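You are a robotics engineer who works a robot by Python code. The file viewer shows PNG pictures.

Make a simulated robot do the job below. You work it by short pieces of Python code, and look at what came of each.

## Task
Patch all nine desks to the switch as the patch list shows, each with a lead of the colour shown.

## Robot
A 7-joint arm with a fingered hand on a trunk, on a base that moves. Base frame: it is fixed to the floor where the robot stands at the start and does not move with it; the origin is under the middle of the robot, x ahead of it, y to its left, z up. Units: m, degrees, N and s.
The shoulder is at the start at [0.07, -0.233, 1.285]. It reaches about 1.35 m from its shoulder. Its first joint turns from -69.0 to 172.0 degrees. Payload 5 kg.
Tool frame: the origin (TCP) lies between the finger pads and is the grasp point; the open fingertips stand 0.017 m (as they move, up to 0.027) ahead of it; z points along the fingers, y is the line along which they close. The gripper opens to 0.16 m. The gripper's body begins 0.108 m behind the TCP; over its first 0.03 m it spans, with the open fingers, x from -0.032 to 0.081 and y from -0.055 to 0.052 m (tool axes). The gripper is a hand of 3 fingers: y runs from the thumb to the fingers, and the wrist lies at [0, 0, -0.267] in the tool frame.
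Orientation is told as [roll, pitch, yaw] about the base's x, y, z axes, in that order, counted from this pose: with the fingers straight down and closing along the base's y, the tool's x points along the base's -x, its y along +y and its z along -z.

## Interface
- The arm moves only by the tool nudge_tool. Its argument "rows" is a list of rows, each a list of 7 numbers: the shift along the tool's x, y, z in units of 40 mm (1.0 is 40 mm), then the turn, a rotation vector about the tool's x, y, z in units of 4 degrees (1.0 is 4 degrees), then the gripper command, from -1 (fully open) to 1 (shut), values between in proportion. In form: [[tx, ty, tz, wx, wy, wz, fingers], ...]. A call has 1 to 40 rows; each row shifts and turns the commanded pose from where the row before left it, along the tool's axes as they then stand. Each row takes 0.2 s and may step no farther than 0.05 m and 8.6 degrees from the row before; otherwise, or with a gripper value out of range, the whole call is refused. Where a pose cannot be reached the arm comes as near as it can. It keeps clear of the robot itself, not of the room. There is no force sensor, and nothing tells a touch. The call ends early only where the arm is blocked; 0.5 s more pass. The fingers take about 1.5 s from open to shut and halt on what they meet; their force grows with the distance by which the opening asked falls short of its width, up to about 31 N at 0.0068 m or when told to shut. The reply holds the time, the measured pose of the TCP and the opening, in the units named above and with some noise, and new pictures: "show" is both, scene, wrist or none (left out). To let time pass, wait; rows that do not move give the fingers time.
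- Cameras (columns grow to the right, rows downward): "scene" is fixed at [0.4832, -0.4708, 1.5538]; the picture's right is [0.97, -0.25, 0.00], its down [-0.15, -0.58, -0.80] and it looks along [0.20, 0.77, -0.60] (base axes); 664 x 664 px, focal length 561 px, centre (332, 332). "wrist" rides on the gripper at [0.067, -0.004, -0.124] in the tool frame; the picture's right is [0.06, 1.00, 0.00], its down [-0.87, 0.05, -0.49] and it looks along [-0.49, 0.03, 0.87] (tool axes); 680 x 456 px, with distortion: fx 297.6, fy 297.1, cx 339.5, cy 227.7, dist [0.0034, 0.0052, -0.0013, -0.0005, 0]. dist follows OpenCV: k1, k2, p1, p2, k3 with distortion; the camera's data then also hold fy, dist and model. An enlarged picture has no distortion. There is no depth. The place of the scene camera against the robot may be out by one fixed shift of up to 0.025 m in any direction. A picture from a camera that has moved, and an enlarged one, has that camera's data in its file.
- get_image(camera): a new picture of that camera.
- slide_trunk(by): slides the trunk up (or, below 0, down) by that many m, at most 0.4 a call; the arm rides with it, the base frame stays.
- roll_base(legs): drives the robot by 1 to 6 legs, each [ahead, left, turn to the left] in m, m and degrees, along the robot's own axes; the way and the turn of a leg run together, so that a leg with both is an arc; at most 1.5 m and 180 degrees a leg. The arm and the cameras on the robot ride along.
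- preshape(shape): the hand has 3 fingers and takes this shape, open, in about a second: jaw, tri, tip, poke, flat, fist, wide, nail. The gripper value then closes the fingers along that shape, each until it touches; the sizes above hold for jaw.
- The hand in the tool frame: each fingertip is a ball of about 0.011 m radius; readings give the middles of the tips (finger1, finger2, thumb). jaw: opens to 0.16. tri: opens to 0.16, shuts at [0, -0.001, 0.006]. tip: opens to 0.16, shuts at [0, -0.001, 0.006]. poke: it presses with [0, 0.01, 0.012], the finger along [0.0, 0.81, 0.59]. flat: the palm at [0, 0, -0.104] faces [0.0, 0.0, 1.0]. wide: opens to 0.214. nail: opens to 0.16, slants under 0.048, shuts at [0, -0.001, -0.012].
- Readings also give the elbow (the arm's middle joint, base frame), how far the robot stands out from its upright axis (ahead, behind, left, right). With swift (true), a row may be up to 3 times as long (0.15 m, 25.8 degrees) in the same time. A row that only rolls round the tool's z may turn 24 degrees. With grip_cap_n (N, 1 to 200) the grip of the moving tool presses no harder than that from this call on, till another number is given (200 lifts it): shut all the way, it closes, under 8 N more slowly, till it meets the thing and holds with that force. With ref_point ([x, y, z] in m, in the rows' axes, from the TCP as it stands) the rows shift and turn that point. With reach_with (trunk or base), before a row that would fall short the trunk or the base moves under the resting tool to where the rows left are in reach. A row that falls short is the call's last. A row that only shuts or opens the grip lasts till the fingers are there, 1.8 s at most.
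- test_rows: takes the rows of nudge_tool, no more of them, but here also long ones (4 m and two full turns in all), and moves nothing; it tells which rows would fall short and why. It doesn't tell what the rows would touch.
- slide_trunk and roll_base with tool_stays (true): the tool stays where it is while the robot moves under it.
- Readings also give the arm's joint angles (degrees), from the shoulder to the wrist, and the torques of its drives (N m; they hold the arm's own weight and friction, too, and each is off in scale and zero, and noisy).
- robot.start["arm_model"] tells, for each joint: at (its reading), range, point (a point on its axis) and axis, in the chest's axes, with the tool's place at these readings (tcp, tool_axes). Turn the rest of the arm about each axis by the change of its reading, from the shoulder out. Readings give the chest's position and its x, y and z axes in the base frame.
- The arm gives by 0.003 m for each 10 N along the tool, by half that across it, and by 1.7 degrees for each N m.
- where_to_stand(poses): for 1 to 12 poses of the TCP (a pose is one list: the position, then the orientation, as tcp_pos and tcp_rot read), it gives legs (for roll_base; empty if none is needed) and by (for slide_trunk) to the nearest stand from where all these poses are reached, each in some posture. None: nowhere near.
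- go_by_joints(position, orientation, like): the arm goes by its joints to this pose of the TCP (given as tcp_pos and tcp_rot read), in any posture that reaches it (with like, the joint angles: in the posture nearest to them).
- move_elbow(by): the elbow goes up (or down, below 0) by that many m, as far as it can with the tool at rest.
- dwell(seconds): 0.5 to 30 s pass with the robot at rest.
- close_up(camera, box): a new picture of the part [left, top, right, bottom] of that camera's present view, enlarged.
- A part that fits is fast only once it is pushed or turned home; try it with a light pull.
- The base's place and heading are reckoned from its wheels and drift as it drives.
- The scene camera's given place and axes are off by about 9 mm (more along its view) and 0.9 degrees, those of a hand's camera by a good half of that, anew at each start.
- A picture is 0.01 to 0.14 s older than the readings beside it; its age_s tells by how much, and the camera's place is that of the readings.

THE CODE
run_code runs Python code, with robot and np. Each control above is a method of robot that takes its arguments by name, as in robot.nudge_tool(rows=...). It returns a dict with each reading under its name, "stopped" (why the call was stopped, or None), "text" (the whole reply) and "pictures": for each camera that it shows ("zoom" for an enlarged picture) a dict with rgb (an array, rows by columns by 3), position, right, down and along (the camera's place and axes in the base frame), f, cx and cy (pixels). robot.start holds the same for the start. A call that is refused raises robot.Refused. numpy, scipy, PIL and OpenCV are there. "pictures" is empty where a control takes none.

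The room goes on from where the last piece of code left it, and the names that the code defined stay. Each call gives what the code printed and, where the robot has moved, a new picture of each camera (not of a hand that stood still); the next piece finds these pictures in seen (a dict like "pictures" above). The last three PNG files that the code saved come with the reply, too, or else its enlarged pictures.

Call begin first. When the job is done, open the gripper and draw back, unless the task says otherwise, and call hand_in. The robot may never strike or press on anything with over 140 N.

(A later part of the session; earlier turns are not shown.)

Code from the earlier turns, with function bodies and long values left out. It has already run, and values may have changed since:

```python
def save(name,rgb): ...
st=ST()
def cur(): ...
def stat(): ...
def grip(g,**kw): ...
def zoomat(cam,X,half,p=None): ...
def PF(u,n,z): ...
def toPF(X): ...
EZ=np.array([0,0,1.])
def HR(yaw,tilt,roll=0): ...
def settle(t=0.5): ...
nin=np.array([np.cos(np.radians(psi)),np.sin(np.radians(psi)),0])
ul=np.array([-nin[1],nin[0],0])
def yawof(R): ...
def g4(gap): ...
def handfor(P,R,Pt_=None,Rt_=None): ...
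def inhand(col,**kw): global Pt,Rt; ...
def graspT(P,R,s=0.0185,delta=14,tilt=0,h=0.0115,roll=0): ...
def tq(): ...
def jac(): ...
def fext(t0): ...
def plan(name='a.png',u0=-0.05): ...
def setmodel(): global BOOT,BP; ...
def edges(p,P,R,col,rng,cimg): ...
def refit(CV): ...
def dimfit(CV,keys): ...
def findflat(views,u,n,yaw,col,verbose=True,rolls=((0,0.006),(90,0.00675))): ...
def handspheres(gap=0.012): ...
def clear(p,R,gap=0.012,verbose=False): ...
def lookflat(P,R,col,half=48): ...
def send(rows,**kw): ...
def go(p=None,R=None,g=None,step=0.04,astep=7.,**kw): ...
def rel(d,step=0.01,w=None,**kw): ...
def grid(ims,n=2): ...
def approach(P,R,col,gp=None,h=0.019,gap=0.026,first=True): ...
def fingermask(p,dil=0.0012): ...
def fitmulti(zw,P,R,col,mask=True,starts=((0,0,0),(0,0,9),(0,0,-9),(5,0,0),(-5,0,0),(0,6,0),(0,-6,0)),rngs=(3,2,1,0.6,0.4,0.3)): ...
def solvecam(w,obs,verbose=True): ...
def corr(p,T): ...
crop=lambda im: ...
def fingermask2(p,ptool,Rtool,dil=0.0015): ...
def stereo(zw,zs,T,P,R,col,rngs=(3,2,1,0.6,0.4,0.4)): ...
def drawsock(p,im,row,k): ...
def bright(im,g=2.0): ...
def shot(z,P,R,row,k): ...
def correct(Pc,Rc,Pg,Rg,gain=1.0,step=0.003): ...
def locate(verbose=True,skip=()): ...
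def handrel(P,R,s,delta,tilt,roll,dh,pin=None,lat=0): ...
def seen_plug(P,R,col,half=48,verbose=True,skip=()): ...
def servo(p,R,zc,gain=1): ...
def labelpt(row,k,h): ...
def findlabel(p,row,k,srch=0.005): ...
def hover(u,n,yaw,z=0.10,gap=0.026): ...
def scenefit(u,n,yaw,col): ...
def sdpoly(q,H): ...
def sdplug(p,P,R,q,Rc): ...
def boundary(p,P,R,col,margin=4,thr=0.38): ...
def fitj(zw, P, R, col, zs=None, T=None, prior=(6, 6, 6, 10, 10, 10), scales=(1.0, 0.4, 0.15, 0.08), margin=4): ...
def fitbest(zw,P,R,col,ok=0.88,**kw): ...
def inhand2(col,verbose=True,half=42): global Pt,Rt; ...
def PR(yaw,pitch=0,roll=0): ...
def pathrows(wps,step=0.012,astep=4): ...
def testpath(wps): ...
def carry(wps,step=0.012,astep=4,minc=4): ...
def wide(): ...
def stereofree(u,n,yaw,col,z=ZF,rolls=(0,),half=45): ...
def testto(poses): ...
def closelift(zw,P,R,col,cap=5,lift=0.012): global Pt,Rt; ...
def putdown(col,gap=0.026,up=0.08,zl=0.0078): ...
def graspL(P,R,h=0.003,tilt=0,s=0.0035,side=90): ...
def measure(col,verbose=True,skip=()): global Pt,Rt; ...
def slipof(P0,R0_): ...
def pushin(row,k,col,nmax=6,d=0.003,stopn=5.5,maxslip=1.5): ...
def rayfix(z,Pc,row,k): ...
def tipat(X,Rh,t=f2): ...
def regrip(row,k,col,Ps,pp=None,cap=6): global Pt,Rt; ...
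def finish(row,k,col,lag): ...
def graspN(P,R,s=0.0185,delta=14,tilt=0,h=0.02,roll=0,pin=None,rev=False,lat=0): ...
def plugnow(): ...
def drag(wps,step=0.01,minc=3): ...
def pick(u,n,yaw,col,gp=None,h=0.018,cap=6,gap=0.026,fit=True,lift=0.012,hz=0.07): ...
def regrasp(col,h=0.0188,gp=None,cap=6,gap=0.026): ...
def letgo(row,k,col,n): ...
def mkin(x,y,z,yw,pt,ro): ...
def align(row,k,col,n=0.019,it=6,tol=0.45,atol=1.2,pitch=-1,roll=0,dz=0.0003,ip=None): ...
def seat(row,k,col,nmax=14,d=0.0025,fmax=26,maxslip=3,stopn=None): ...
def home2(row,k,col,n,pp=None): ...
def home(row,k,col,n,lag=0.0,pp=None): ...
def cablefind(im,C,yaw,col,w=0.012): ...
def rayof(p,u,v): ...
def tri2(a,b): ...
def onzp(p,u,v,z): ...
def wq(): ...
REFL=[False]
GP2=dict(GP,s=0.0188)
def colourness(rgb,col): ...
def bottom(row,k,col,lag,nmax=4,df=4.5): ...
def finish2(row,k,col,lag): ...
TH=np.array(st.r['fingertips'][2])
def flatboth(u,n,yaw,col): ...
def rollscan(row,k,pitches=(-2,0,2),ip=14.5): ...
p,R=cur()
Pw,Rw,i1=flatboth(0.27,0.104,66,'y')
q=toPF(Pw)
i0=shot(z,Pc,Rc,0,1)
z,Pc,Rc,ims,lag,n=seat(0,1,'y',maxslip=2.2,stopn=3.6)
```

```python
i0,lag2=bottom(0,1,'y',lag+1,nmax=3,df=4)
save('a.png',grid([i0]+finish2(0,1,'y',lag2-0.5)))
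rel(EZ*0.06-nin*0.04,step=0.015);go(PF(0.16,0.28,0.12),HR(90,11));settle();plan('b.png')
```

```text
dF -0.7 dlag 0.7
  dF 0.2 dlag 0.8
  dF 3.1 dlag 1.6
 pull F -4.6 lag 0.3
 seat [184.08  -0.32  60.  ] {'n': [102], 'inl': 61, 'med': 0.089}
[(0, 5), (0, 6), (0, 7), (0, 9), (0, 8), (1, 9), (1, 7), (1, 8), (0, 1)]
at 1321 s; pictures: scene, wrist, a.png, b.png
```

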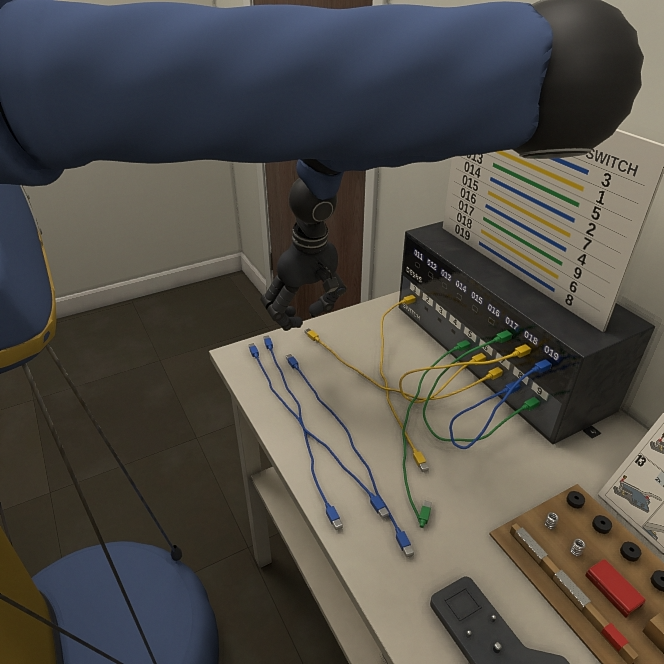

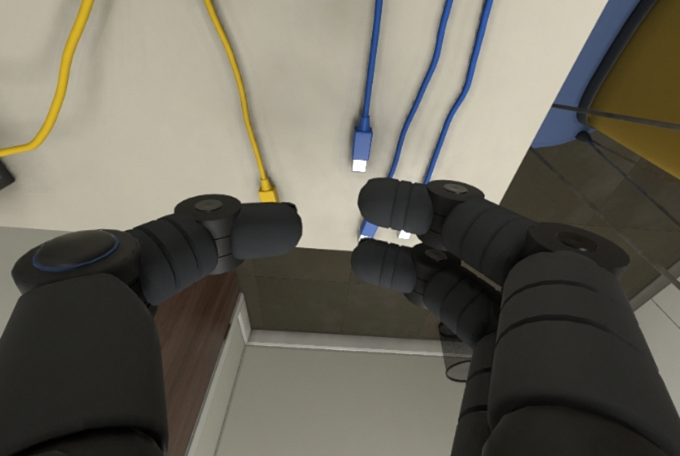

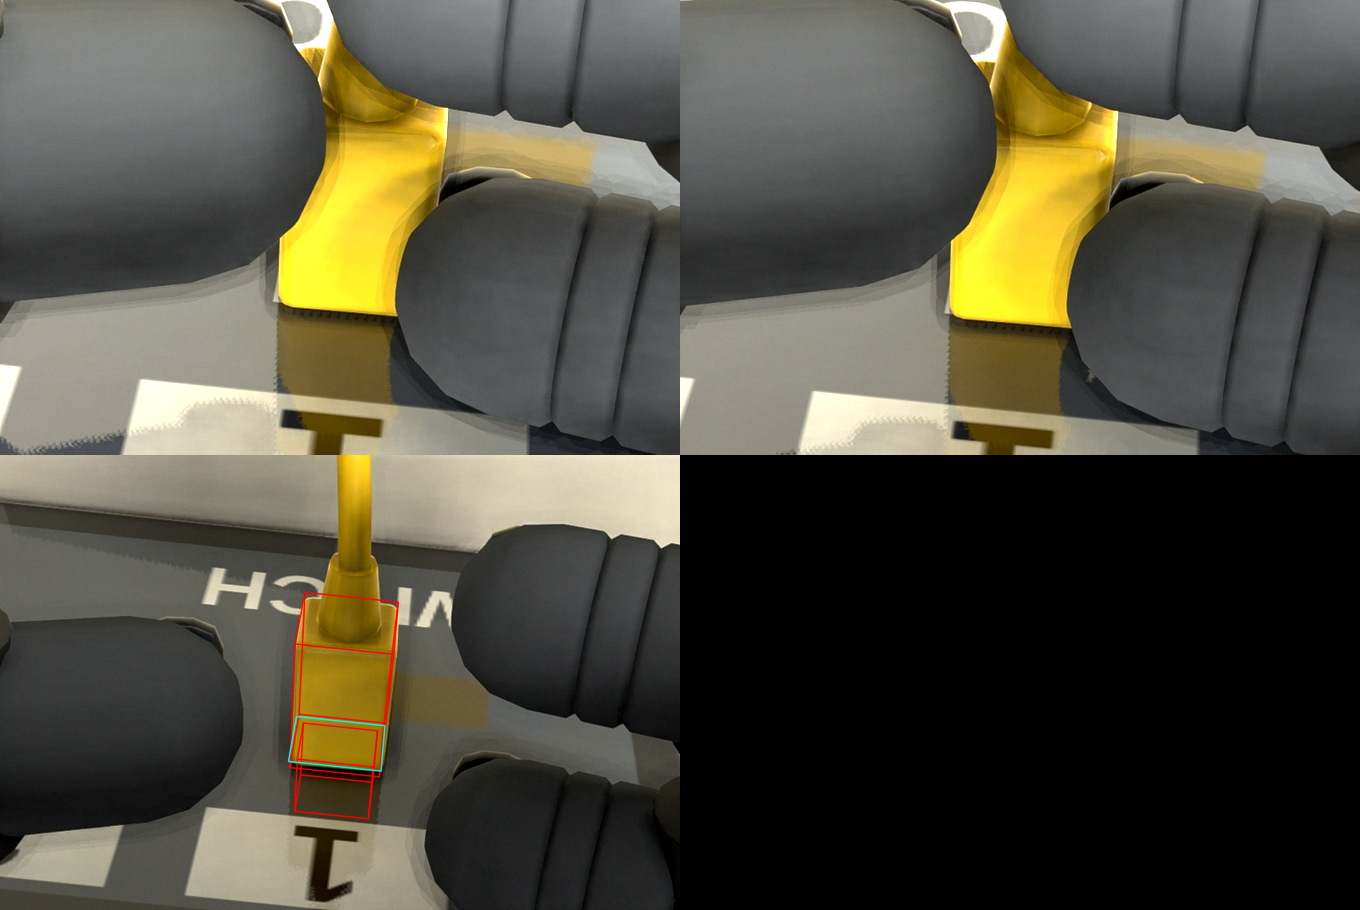

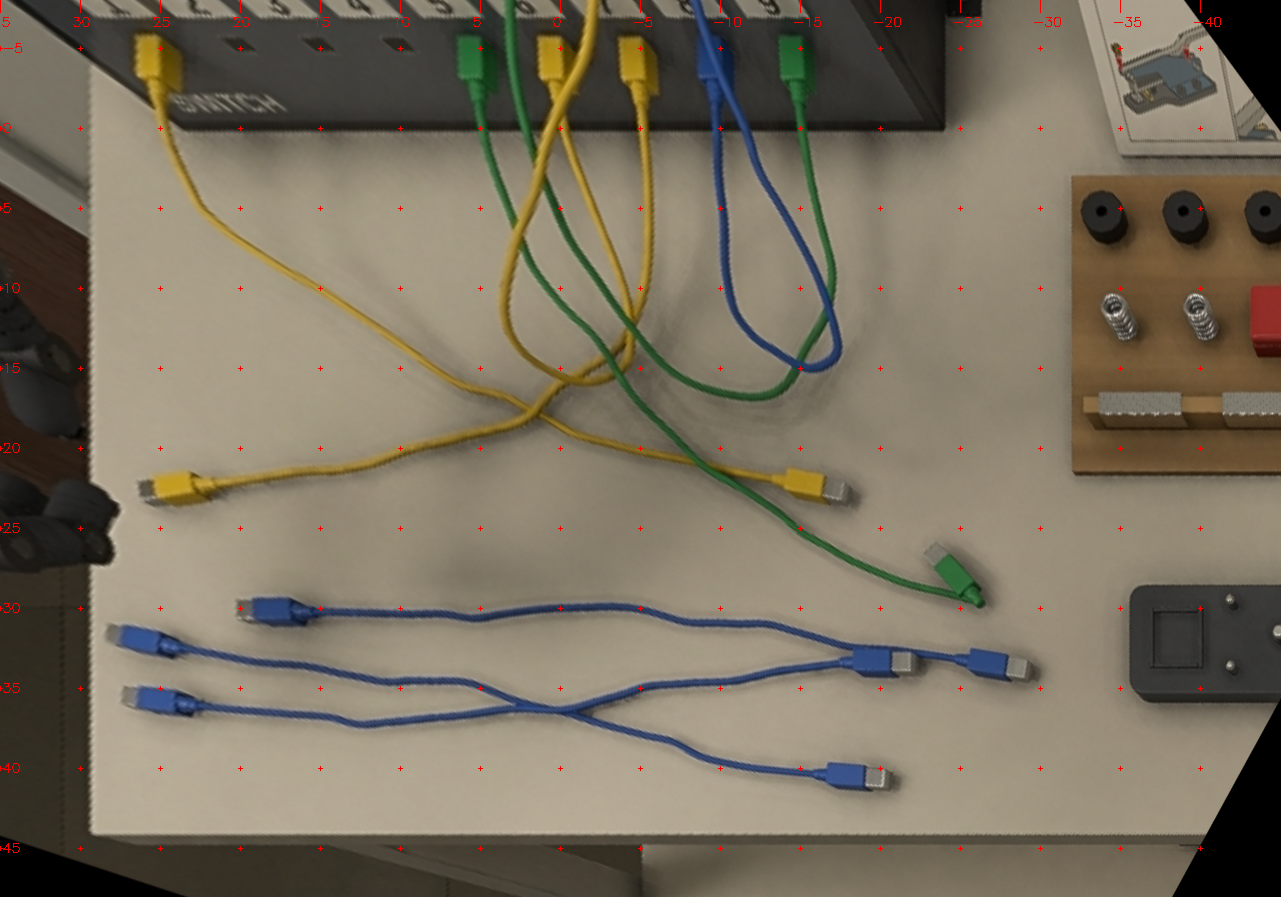

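```python
Pw,Rw,i1=flatboth(0.186,0.302,90,'b');q=toPF(Pw)
inf=pick(q[0],q[1],yawof(Rw),'b',gp=dict(GP2,lat=-0.0015),h=0.0172,cap=7.5,gap=0.024,fit=False);wq()
```

```text
scene [184.6 303.1   6.1] 90.9 44 wrist [184.7 304.5   6.1] 90.6 100
flat [183.6 303.7   6.1] 90.4 {'n': [114], 'inl': 105, 'med': 0.089} | freez [182.1 303.6   7.8] {'n': [114], 'inl': 111, 'med': 0.025}
flat [182.4 303.    6.1] 90.3 {'n': [112], 'inl': 86, 'med': 0.083} | freez [180.7 302.8   7.9] {'n': [112], 'inl': 109, 'med': 0.031}
flat [184.6 302.9   6.1] 90.2 {'n': [108], 'inl': 100, 'med': 0.074} | freez [183.3 302.8   7.4] {'n': [108], 'inl': 104, 'med': 0.026}
 off (along,lat,up) [ 1.1 -0.2 -2.3]
flat [184.5 306.    6.1] 90.0 {'n': [109], 'inl': 64, 'med': 0.087} | freez [181.8 305.8   8.6] {'n': [108], 'inl': 104, 'med': 0.027}
 off (along,lat,up) [ 0.9 -0.4 -0.5]
inhand [-24.2   0.1   2.8] [ 1.4 14.7 -1.8] {'inl': 80, 'n': [116, 0], 'med': 0.03, 'frac': 0.82, 'cost': 2.81} [[0.0148, 0.0076, -0.0125], [-0.0153, 0.0139, -0.011], [-0.0004, -0.0169, -0.0133]]
inhand [-25.2  -0.6   5.4] [-0.7 14.5 -6.5] {'inl': 80, 'n': [115, 0], 'med': 0.049, 'frac': 0.82, 'cost': 2.71} [[0.0155, 0.0073, -0.0111], [-0.0153, 0.0139, -0.011], [-0.0004, -0.0169, -0.0133]]
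t 1331.3 pos [0.6175, 0.3802, 0.8143] rot [-1.0, -11.3, 110.1] gap 0.0013 err [-0.2 -1.3 -0.2] [ 0.33  0.09 -0.3 ] q [84.3, 26.1, -120.1, 116.6, -50.6, -17.9, -12.2] chest [0.0891, 0.2474, 1.4366]
w -17.5 f1y 7.3
at 1331 s; pictures: scene, wrist, a.png
```

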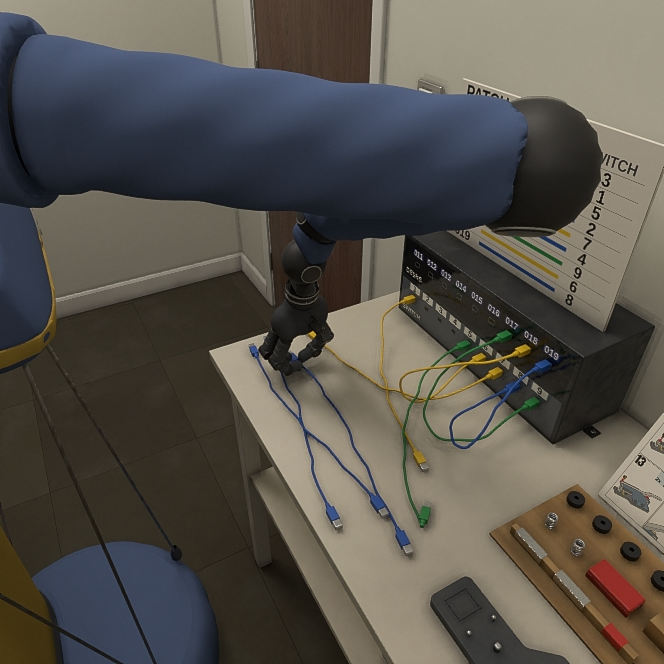

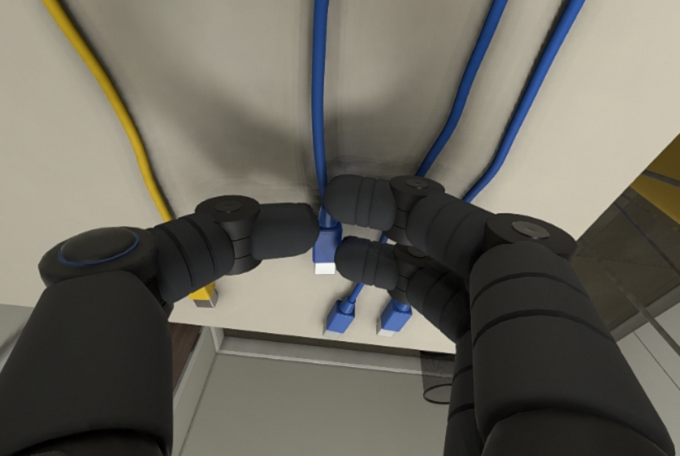

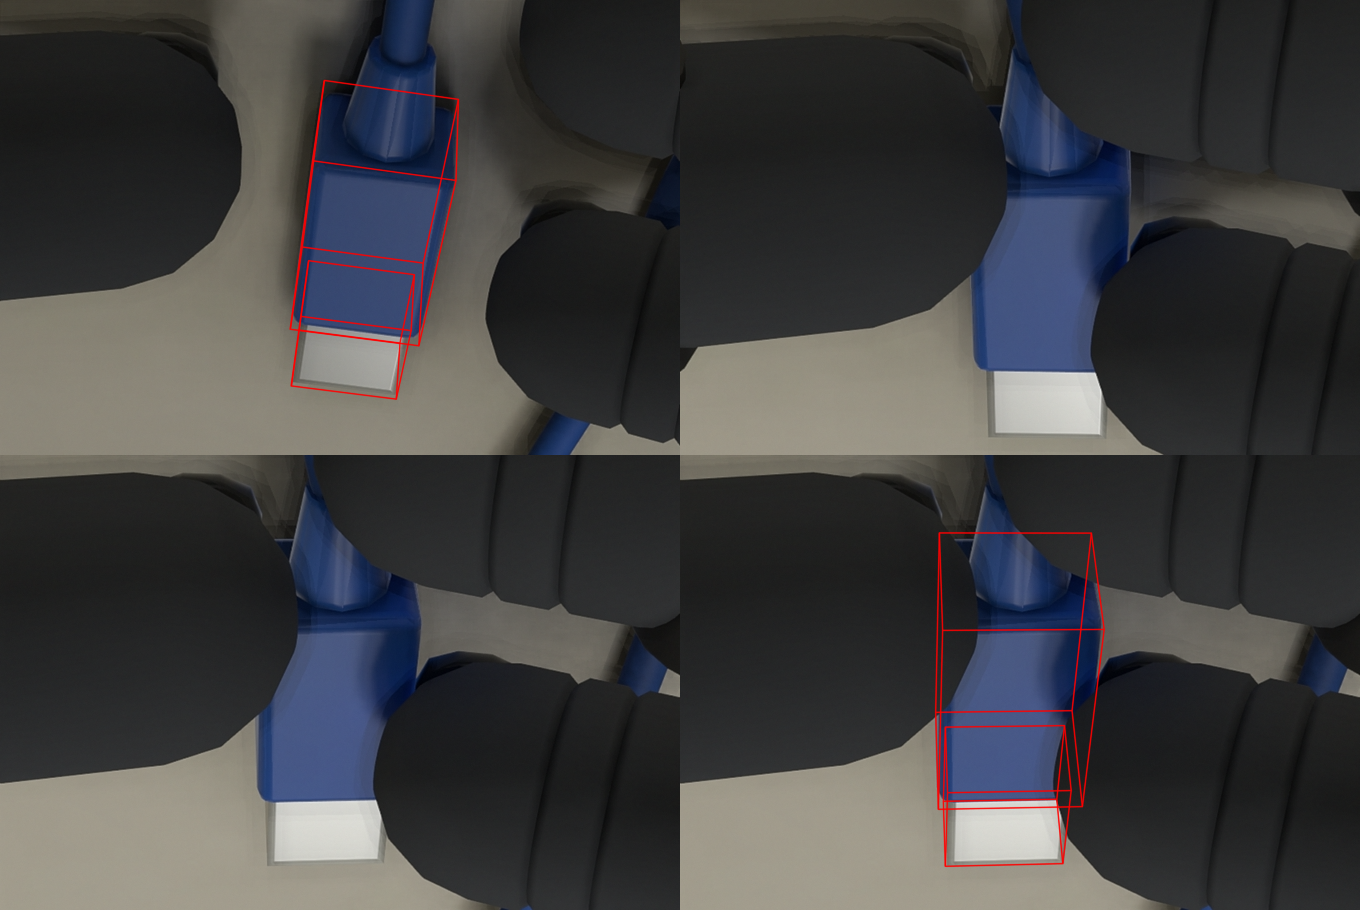

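```python
carry([(0.178,0.25,0.05,80,0,-5),(0.165,0.16,0.07,62,0,-5),(0.135,0.085,0.085,38,0,-5)]);i1=wide()
carry([(0.08,0.05,0.085,12,0,-5),(0.046,0.038,0.075,0,-2,-5)])
zw,P,R,inf=inhand2('b');wq();rollscan(0,4,pitches=(-2,));save('a.png',grid([i1,wide()]))
```

```text
inhand [-25.4  -0.6   5.9] [-1.1 15.7 -6.1] {'inl': 80, 'n': [94, 0], 'med': 0.022, 'frac': 0.92, 'cost': 1.14} [[0.0155, 0.0073, -0.0111], [-0.0153, 0.0139, -0.011], [-0.0004, -0.0169, -0.0133]]
w -17.4 f1y 7.3
-2 [(-6, (0.1, 37)), (-4, (-1.1, 37)), (-2, (-2.2, 37)), (0, (-3.3, 37)), (2, (-4.3, 37)), (4, (-5.3, 38))]
at 1339 s; pictures: scene, wrist, a.png
```

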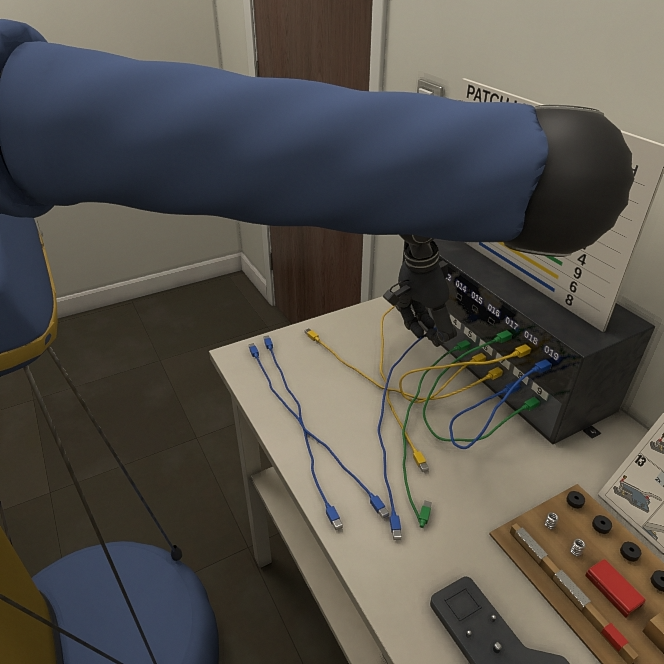

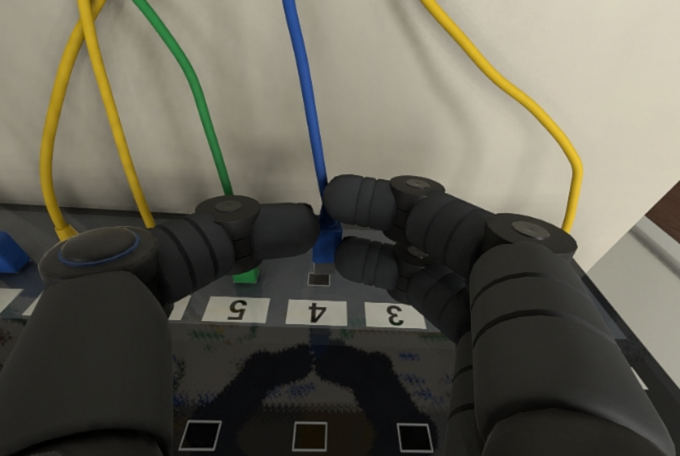

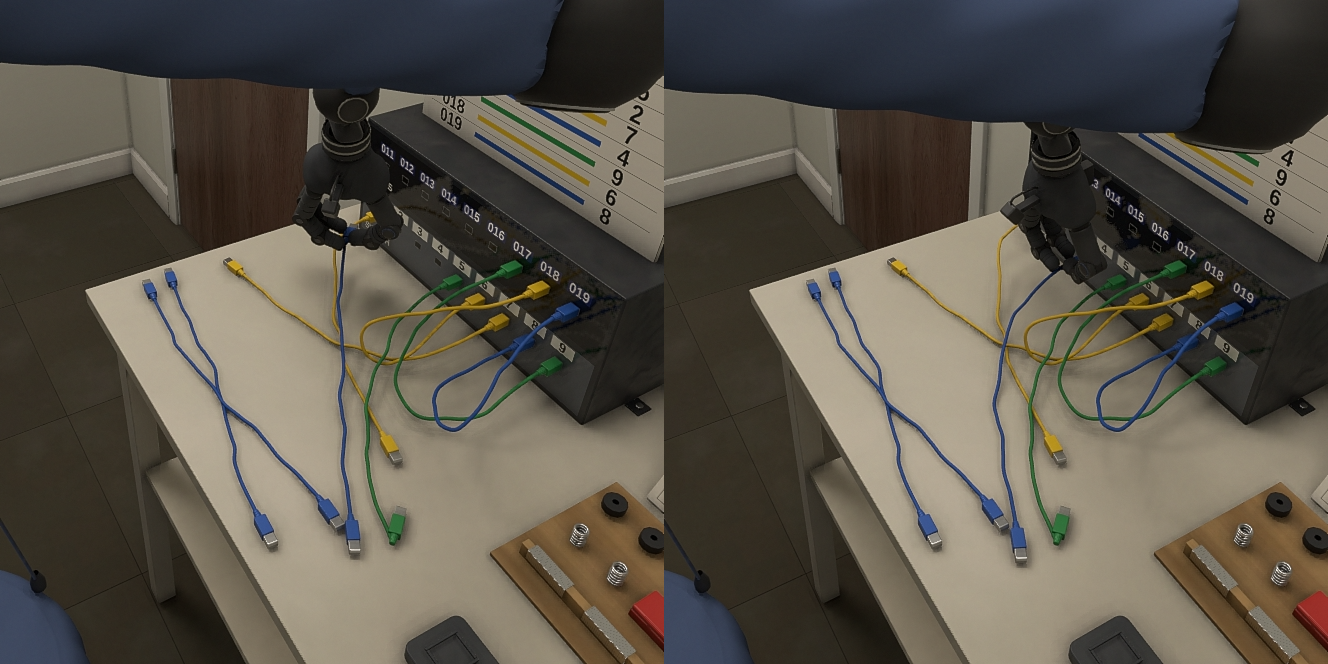

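```python
REFL[0]=False
z,Pc,Rc=align(0,4,'b',roll=-6,pitch=-2,ip=14.5,dz=0.001);i0=shot(z,Pc,Rc,0,4)
z,Pc,Rc,ims,lag,n=seat(0,4,'b',maxslip=2.2,stopn=3.6);save('a.png',grid([i0]+ims[-3:]));wq()
```

```text
tool [-25.3  -0.6   5.9] [-1.1 16.1 -6. ] | PF [48.8 38.8 74. ] [-0.4  3.6 -4.3] frac 0.91 ns 4
tool [-25.2  -0.7   5.9] [-1.2 15.9 -6.8] | PF [45.4 18.7 62.4] [-0.7  3.5 -6.8] frac 0.93 ns 2
tool [-25.3  -0.7   6. ] [-1.2 15.7 -6.8] | PF [46.3 18.4 61.2] [-0.2  3.  -6.3] frac 0.9 ns 3
clear {'table': (57.9, 15), 'panel': (22.4, 17), 'list': (71.8, 60), 'plugs': (12.7, 37)}
  n 14.9 F 0.6 lag -0.4 slip 0.0 rot 0.5 [46.5 16.4 61.4] [ 0.   3.4 -5.9] frac 0.93 20.1 10.6
  n 12.9 F 0.7 lag 0.8 slip -0.0 rot 0.4 [46.9 14.5 61.4] [ 0.   3.5 -6. ] frac 0.96 18.1 8.9
  n 12.3 F 2.0 lag 1.1 slip 2.2 rot 4.2 [46.1 12.6 60.3] [ 0.1  6.6 -3.9] frac 0.96 15.8 7.3
w -15.9 f1y 7.3
at 1346 s; pictures: scene, wrist, a.png
```

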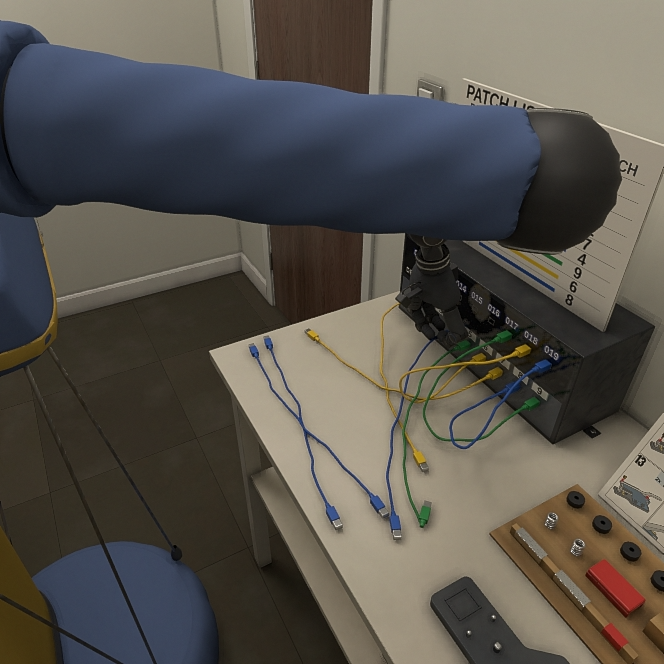

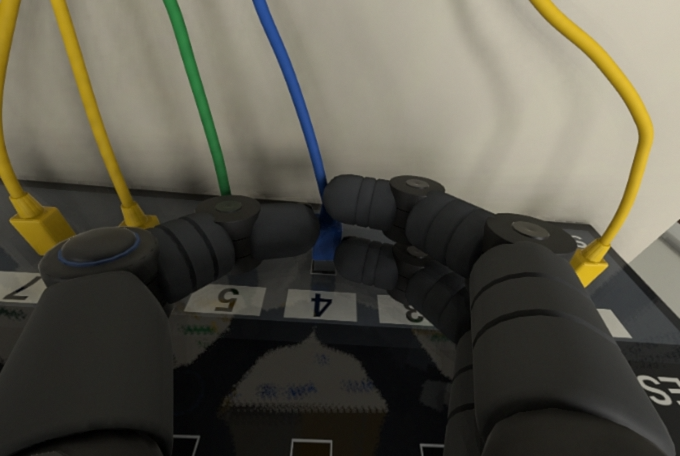

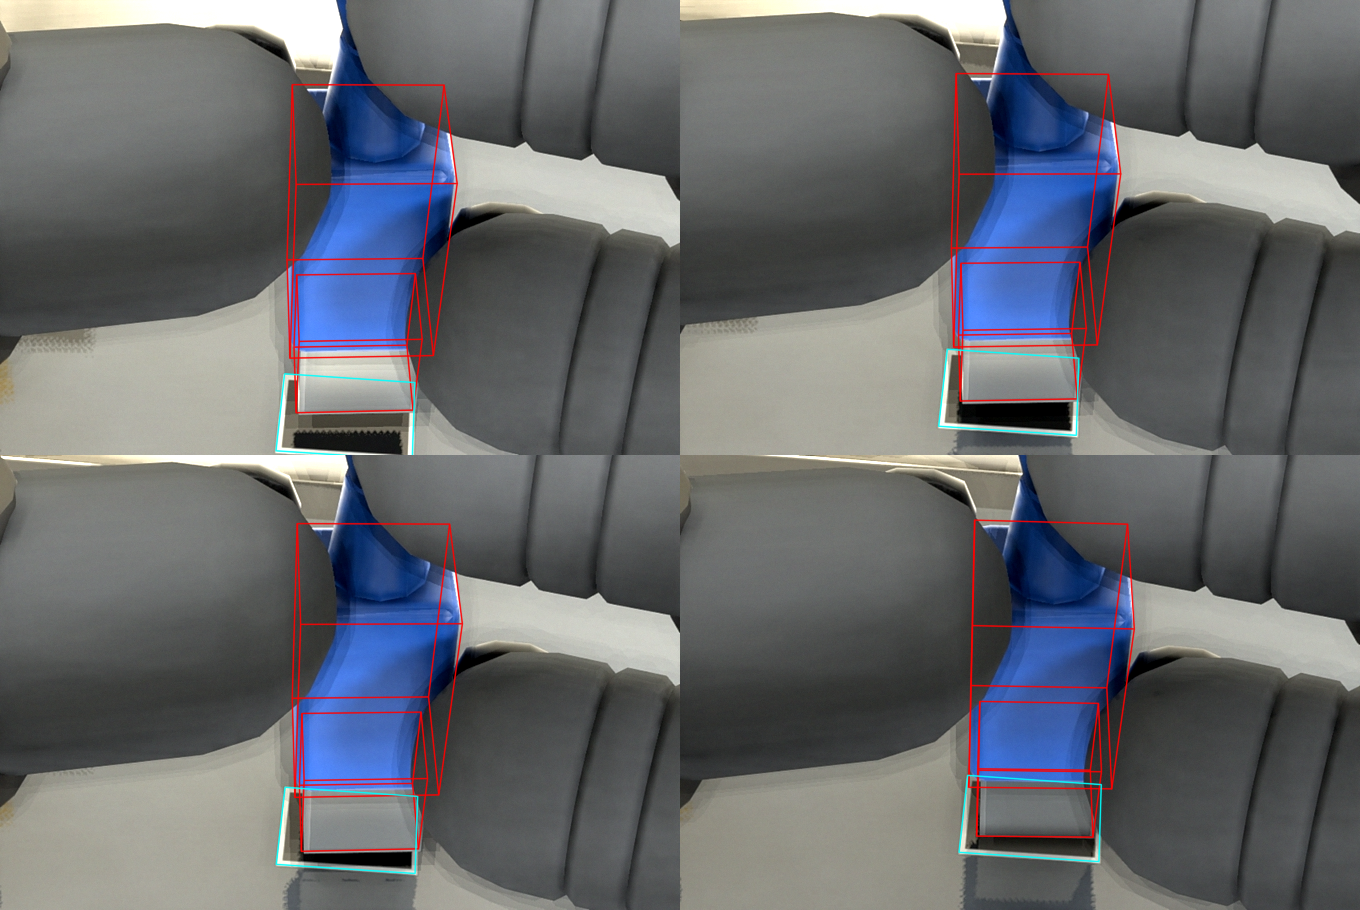

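```python
rel(-nin*0.006,step=0.003);settle()
z,Pc,Rc,inf=measure('b');wq();print(st.r['fingertips']);save('a.png',shot(z,Pc,Rc,0,4))
```

```text
tool [-24.4  -0.7   7.3] [-1.  19.3 -4.3] | PF [47.  17.5 59.8] [ 0.   6.6 -3.8] frac 0.94 ns 3
w -15.9 f1y 7.3
[[0.0155, 0.0073, -0.0111], [-0.0153, 0.0139, -0.011], [-0.0004, -0.0169, -0.0133]]
at 1348 s; pictures: scene, wrist, a.png
```

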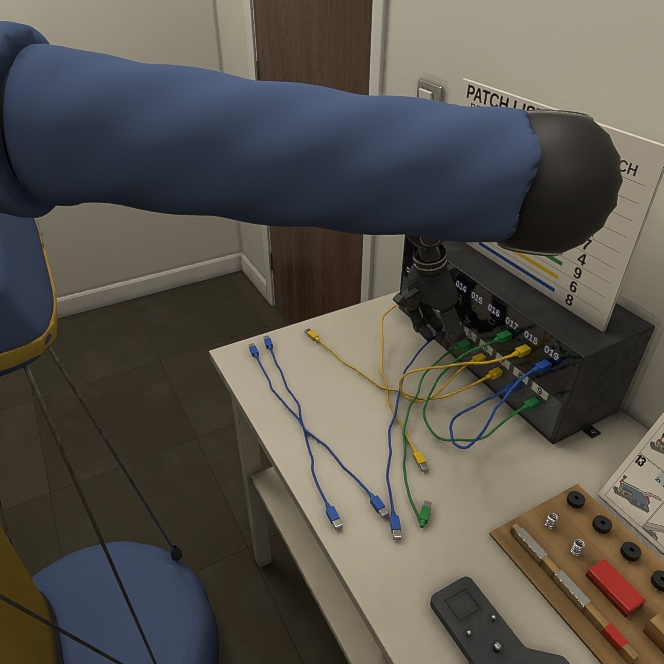

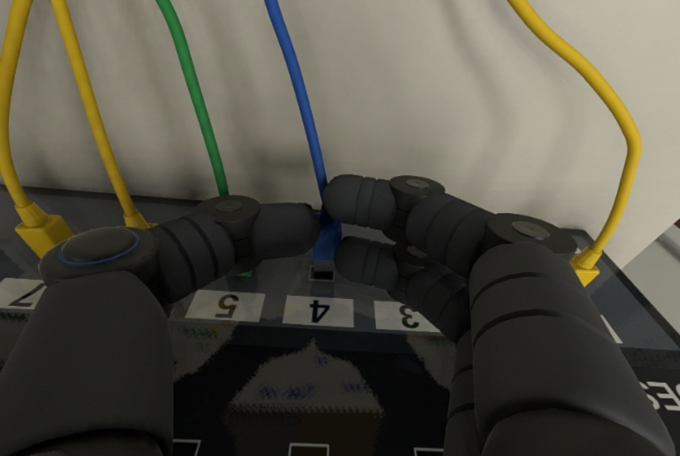

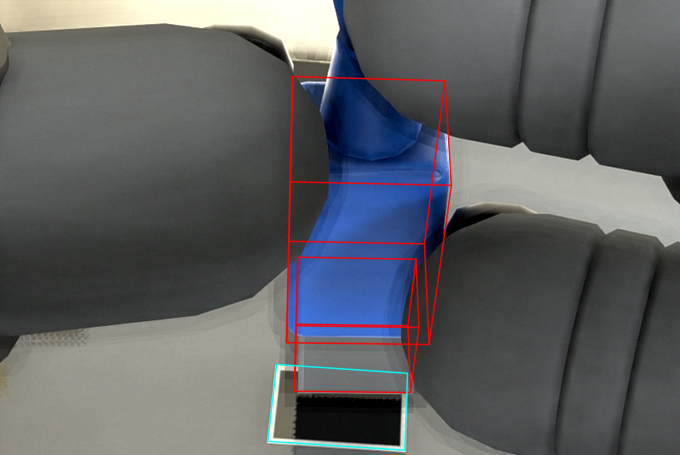

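```python
z,Pc,Rc=align(0,4,'b',roll=-3.5,pitch=-1.5,ip=18,dz=0.002,n=0.017,tol=0.35);i0=shot(z,Pc,Rc,0,4)
rel(nin*0.003,step=0.003);settle();z,Pc,Rc,inf=measure('b',skip=[(0,4)]);save('a.png',grid([i0,shot(z,Pc,Rc,0,4)]))
```

```text
tool [-24.4  -0.7   7.3] [-1.  19.2 -4.4] | PF [47.  17.5 59.8] [ 0.   6.6 -3.8] frac 0.94 ns 3
tool [-24.   -0.6   7. ] [-0.8 20.1 -4.4] | PF [46.3 17.9 62.7] [ 0.2  3.5 -3.7] frac 0.96 ns 3
tool [-24.3  -0.6   7.2] [-0.8 19.6 -4.5] | PF [45.9 16.9 61.5] [-0.2  3.2 -3.7] frac 0.95 ns 2
tool [-24.   -0.6   7. ] [-0.8 19.9 -4.3] | PF [45.9 17.2 61.7] [-0.2  3.5 -3.5] frac 0.97 ns 2
clear {'table': (57.0, 15), 'panel': (21.0, 17), 'list': (80.4, 60), 'plugs': (11.8, 37)}
tool [-24.   -0.6   6.9] [-0.8 19.9 -4.4] | PF [45.1 14.1 62.1] [-0.1  3.6 -3.6] frac 0.95 ns 2
at 1352 s; pictures: scene, wrist, a.png
```

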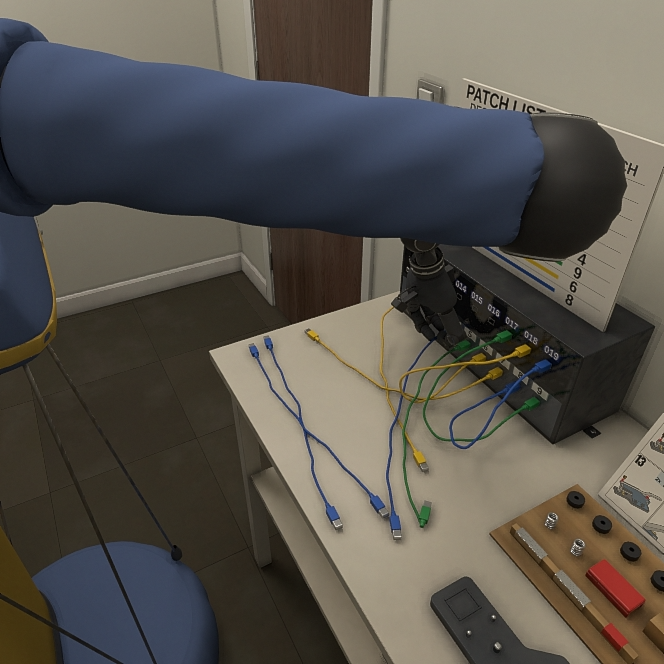

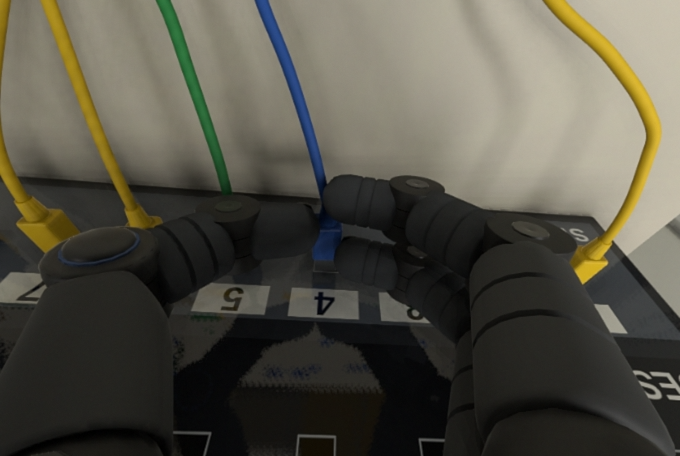

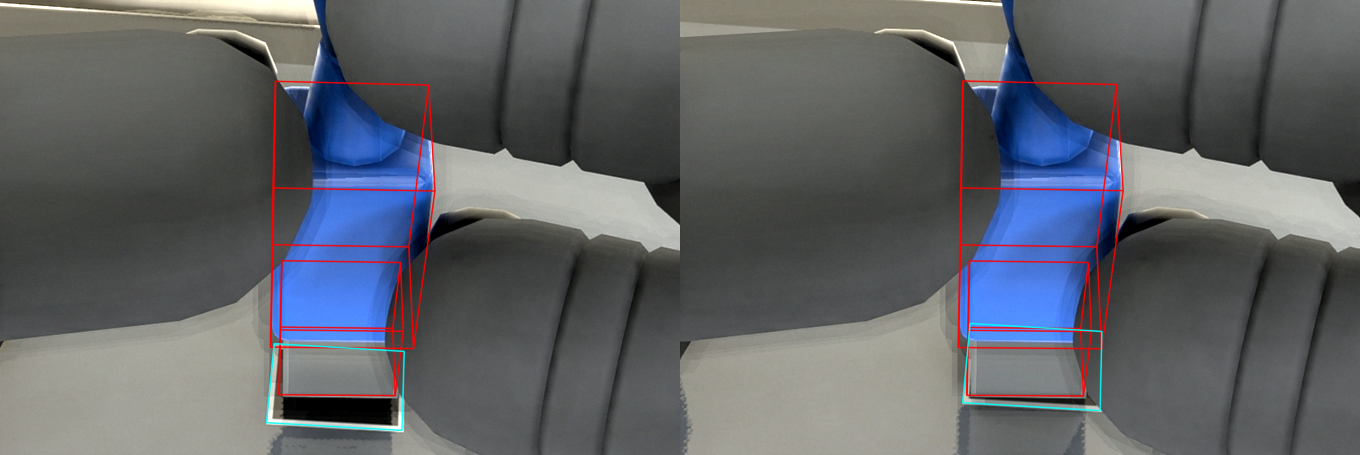

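```python
rel(ul*0.0007,step=0.003);settle();z,Pc,Rc,inf=measure('b',skip=[(0,4)])
z,Pc,Rc,ims,lag,n=seat(0,4,'b',maxslip=1.6,stopn=3.6,d=0.002);save('a.png',grid(ims[-4:]));wq()
```

```text
tool [-24.2  -0.6   7.1] [-0.8 19.5 -4.6] | PF [45.1 13.9 61.9] [-0.1  3.2 -3.8] frac 0.95 ns 2
  n 10.5 F 1.6 lag -0.3 slip 1.5 rot 4.9 [46.  13.  62.1] [0.9 5.2 0.6] frac 0.96 16.1 8.2
  n 9.5 F 2.1 lag 0.7 slip 1.3 rot 3.8 [46.1 11.8 61.9] [-0.2  4.7 -0.5] frac 0.96 14.9 7.1
  n 7.8 F 2.9 lag 1.2 slip 1.3 rot 3.6 [46.  10.1 61.9] [ 0.   4.4 -0.4] frac 0.96 13.0 5.5
  n 6.2 F 5.5 lag -0.1 slip 1.3 rot 4.1 [46.   8.8 62.1] [ 0.4  4.7 -0.1] frac 0.96 11.2 4.2
  n 5.4 F 8.6 lag 2.2 slip 1.8 rot 4.4 [46.   8.4 62.5] [0.5 5.3 0. ] frac 0.98 10.5 4.0
w -14.8 f1y 6.3
at 1358 s; pictures: scene, wrist, a.png
```

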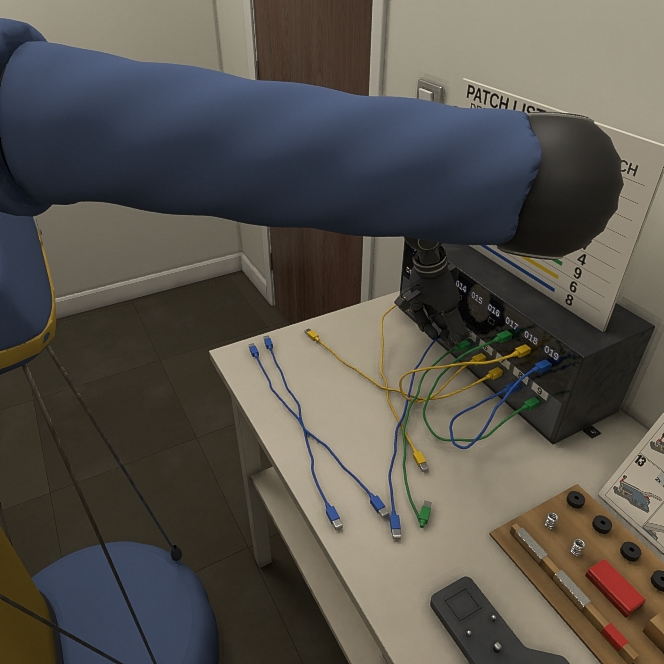

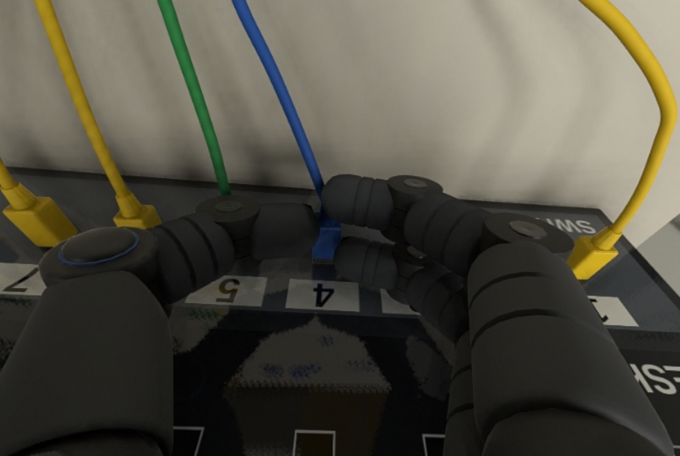

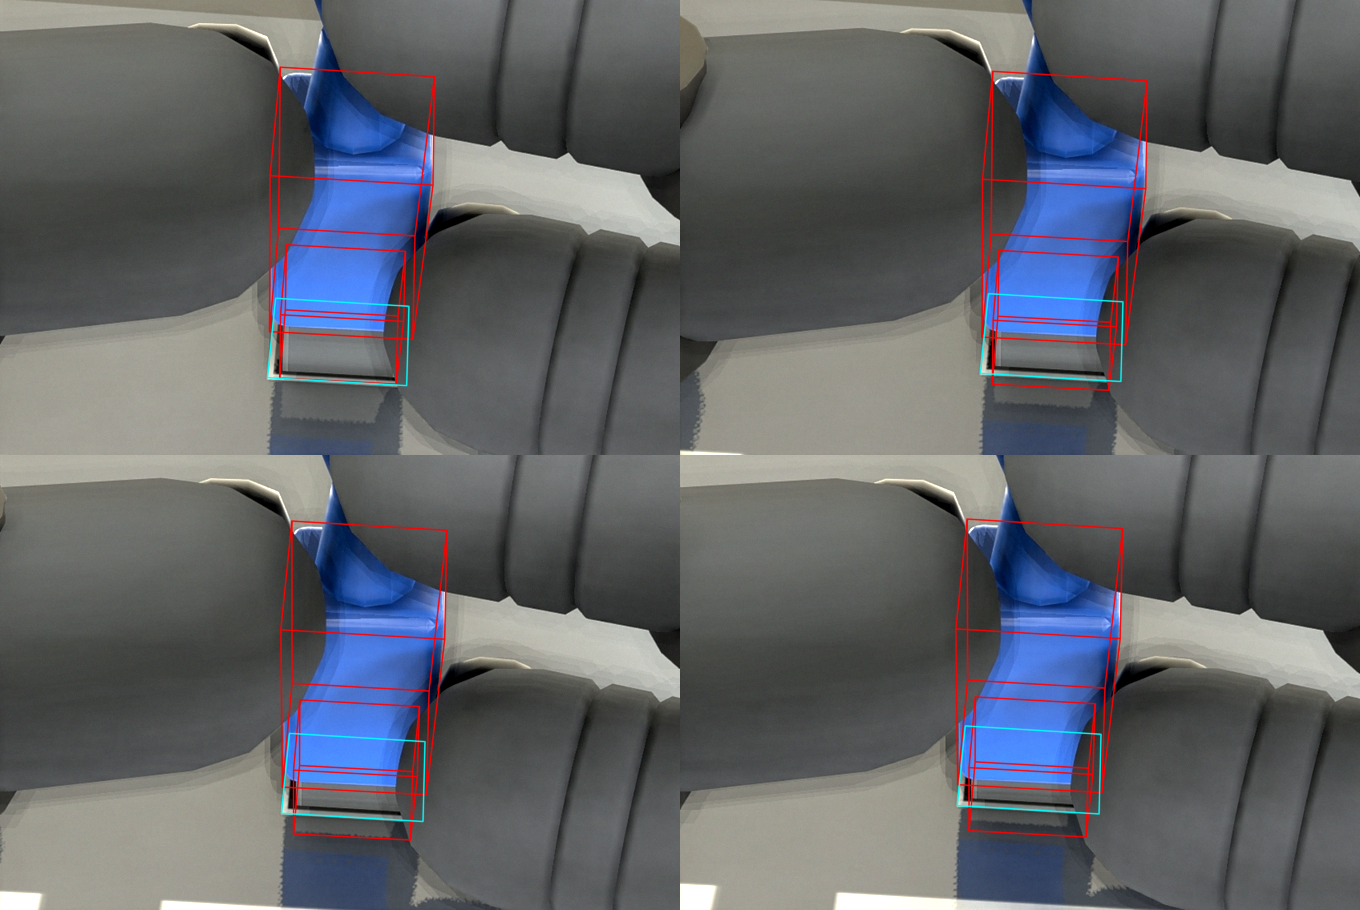

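```python
lag0=lag
z,Pc,Rc,ims,lag,n=seat(0,4,'b',maxslip=2.0,stopn=3.6,d=0.002,nmax=4);wq()
if n<3.6:
    i0,lag2=bottom(0,4,'b',lag0+lag,nmax=4,df=4);ims=[i0]+finish2(0,4,'b',lag2-0.5)
save('a.png',grid(ims[-4:]))
```

```text
n 4.2 F 2.1 lag 0.2 slip -0.4 rot 0.6 [46.1  6.6 61.9] [ 0.4  4.8 -0.1] frac 0.98 8.4 1.9
  n 1.6 F -0.3 lag -0.4 slip 0.1 rot 0.4 [46.1  4.2 62.1] [ 0.3  5.7 -0.1] frac 0.97 5.8 0.8
w -14.7 f1y 6.3
  dF -0.7 dlag -0.3
  dF 0.2 dlag 0.4
  dF 2.8 dlag 1.3
  dF 4.2 dlag 2.6
 pull F -4.4 lag -0.3
 seat [46.17 -0.29 60.  ] {'n': [102], 'inl': 66, 'med': 0.086}
[(0, 5), (0, 6), (0, 7), (0, 9), (0, 8), (1, 9), (1, 7), (1, 8), (0, 1), (0, 4)]
at 1370 s; pictures: scene, wrist, a.png
```

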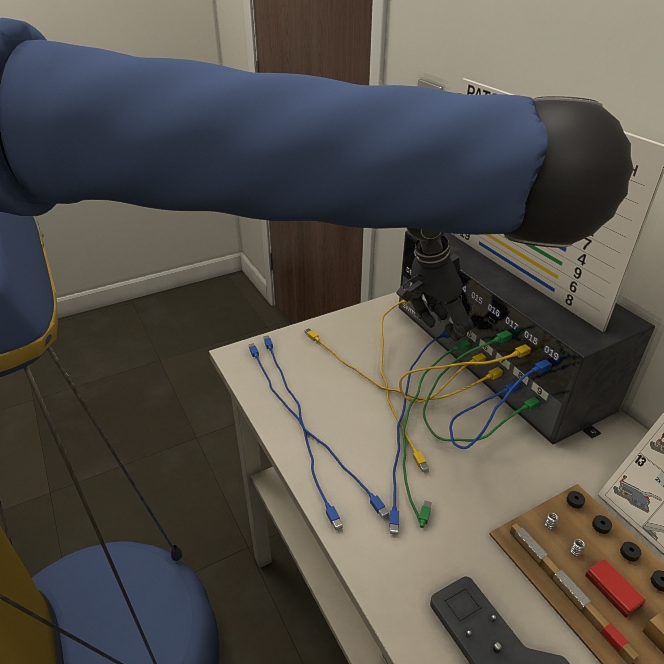

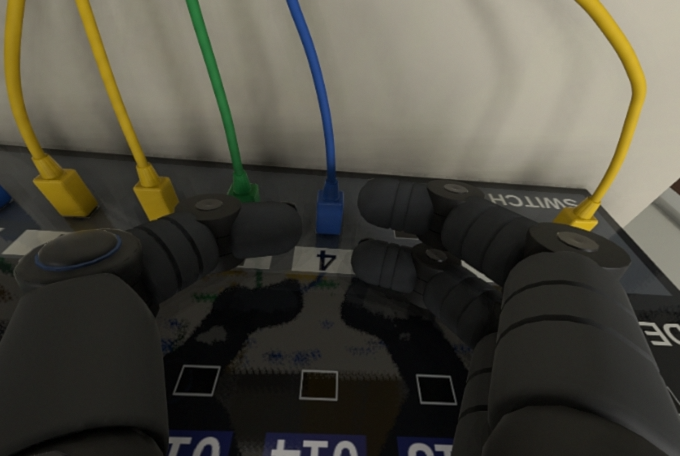

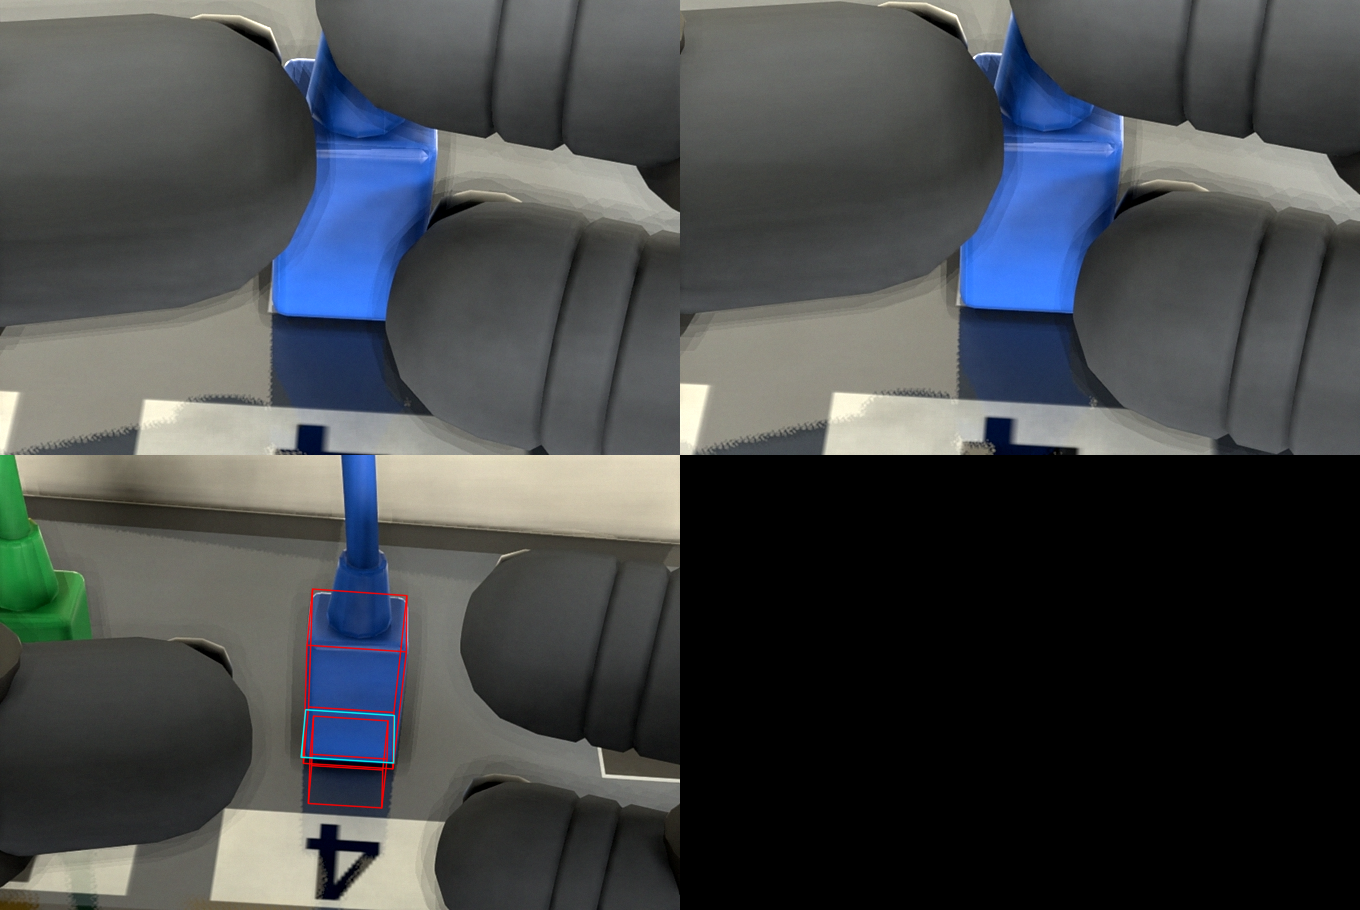

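```python
rel(EZ*0.06-nin*0.03+ul*0.02,step=0.015)
Rh=HR(25,0,8);p1=tipat(PF(0.232,0.338,0.06),Rh,TH);print(testto([(PF(0.2,0.2,0.16),Rh),(p1,Rh),(p1-EZ*0.05,Rh)]))
go(PF(0.2,0.2,0.16),Rh,g=-1);go(p1,Rh);settle();stat()
P4,R4,i1=flatboth(0.255,0.357,86,'b');P3_,R3_,i2=flatboth(0.267,0.319,78,'b');save('a.png',grid([i1,i2]));plan('b.png')
```

```text
every row is in reach
t 1375.3 pos [0.5054, 0.5128, 0.879] rot [8.3, -0.2, 40.1] gap 0.1595 err [0.8 1.4 1.9] [0.36 0.04 0.02] q [79.5, 9.7, -105.1, 116.0, -71.0, -15.5, 78.0] chest [0.0891, 0.2503, 1.4321]
scene [255.7 357.4   6.1] 83.6 36 wrist [256.6 358.    6.1] 83.4 132
scene [265.7 319.2   6.1] 79.1 38 wrist [266.8 319.7   6.1] 78.8 131
at 1375 s; pictures: scene, wrist, a.png, b.png
```

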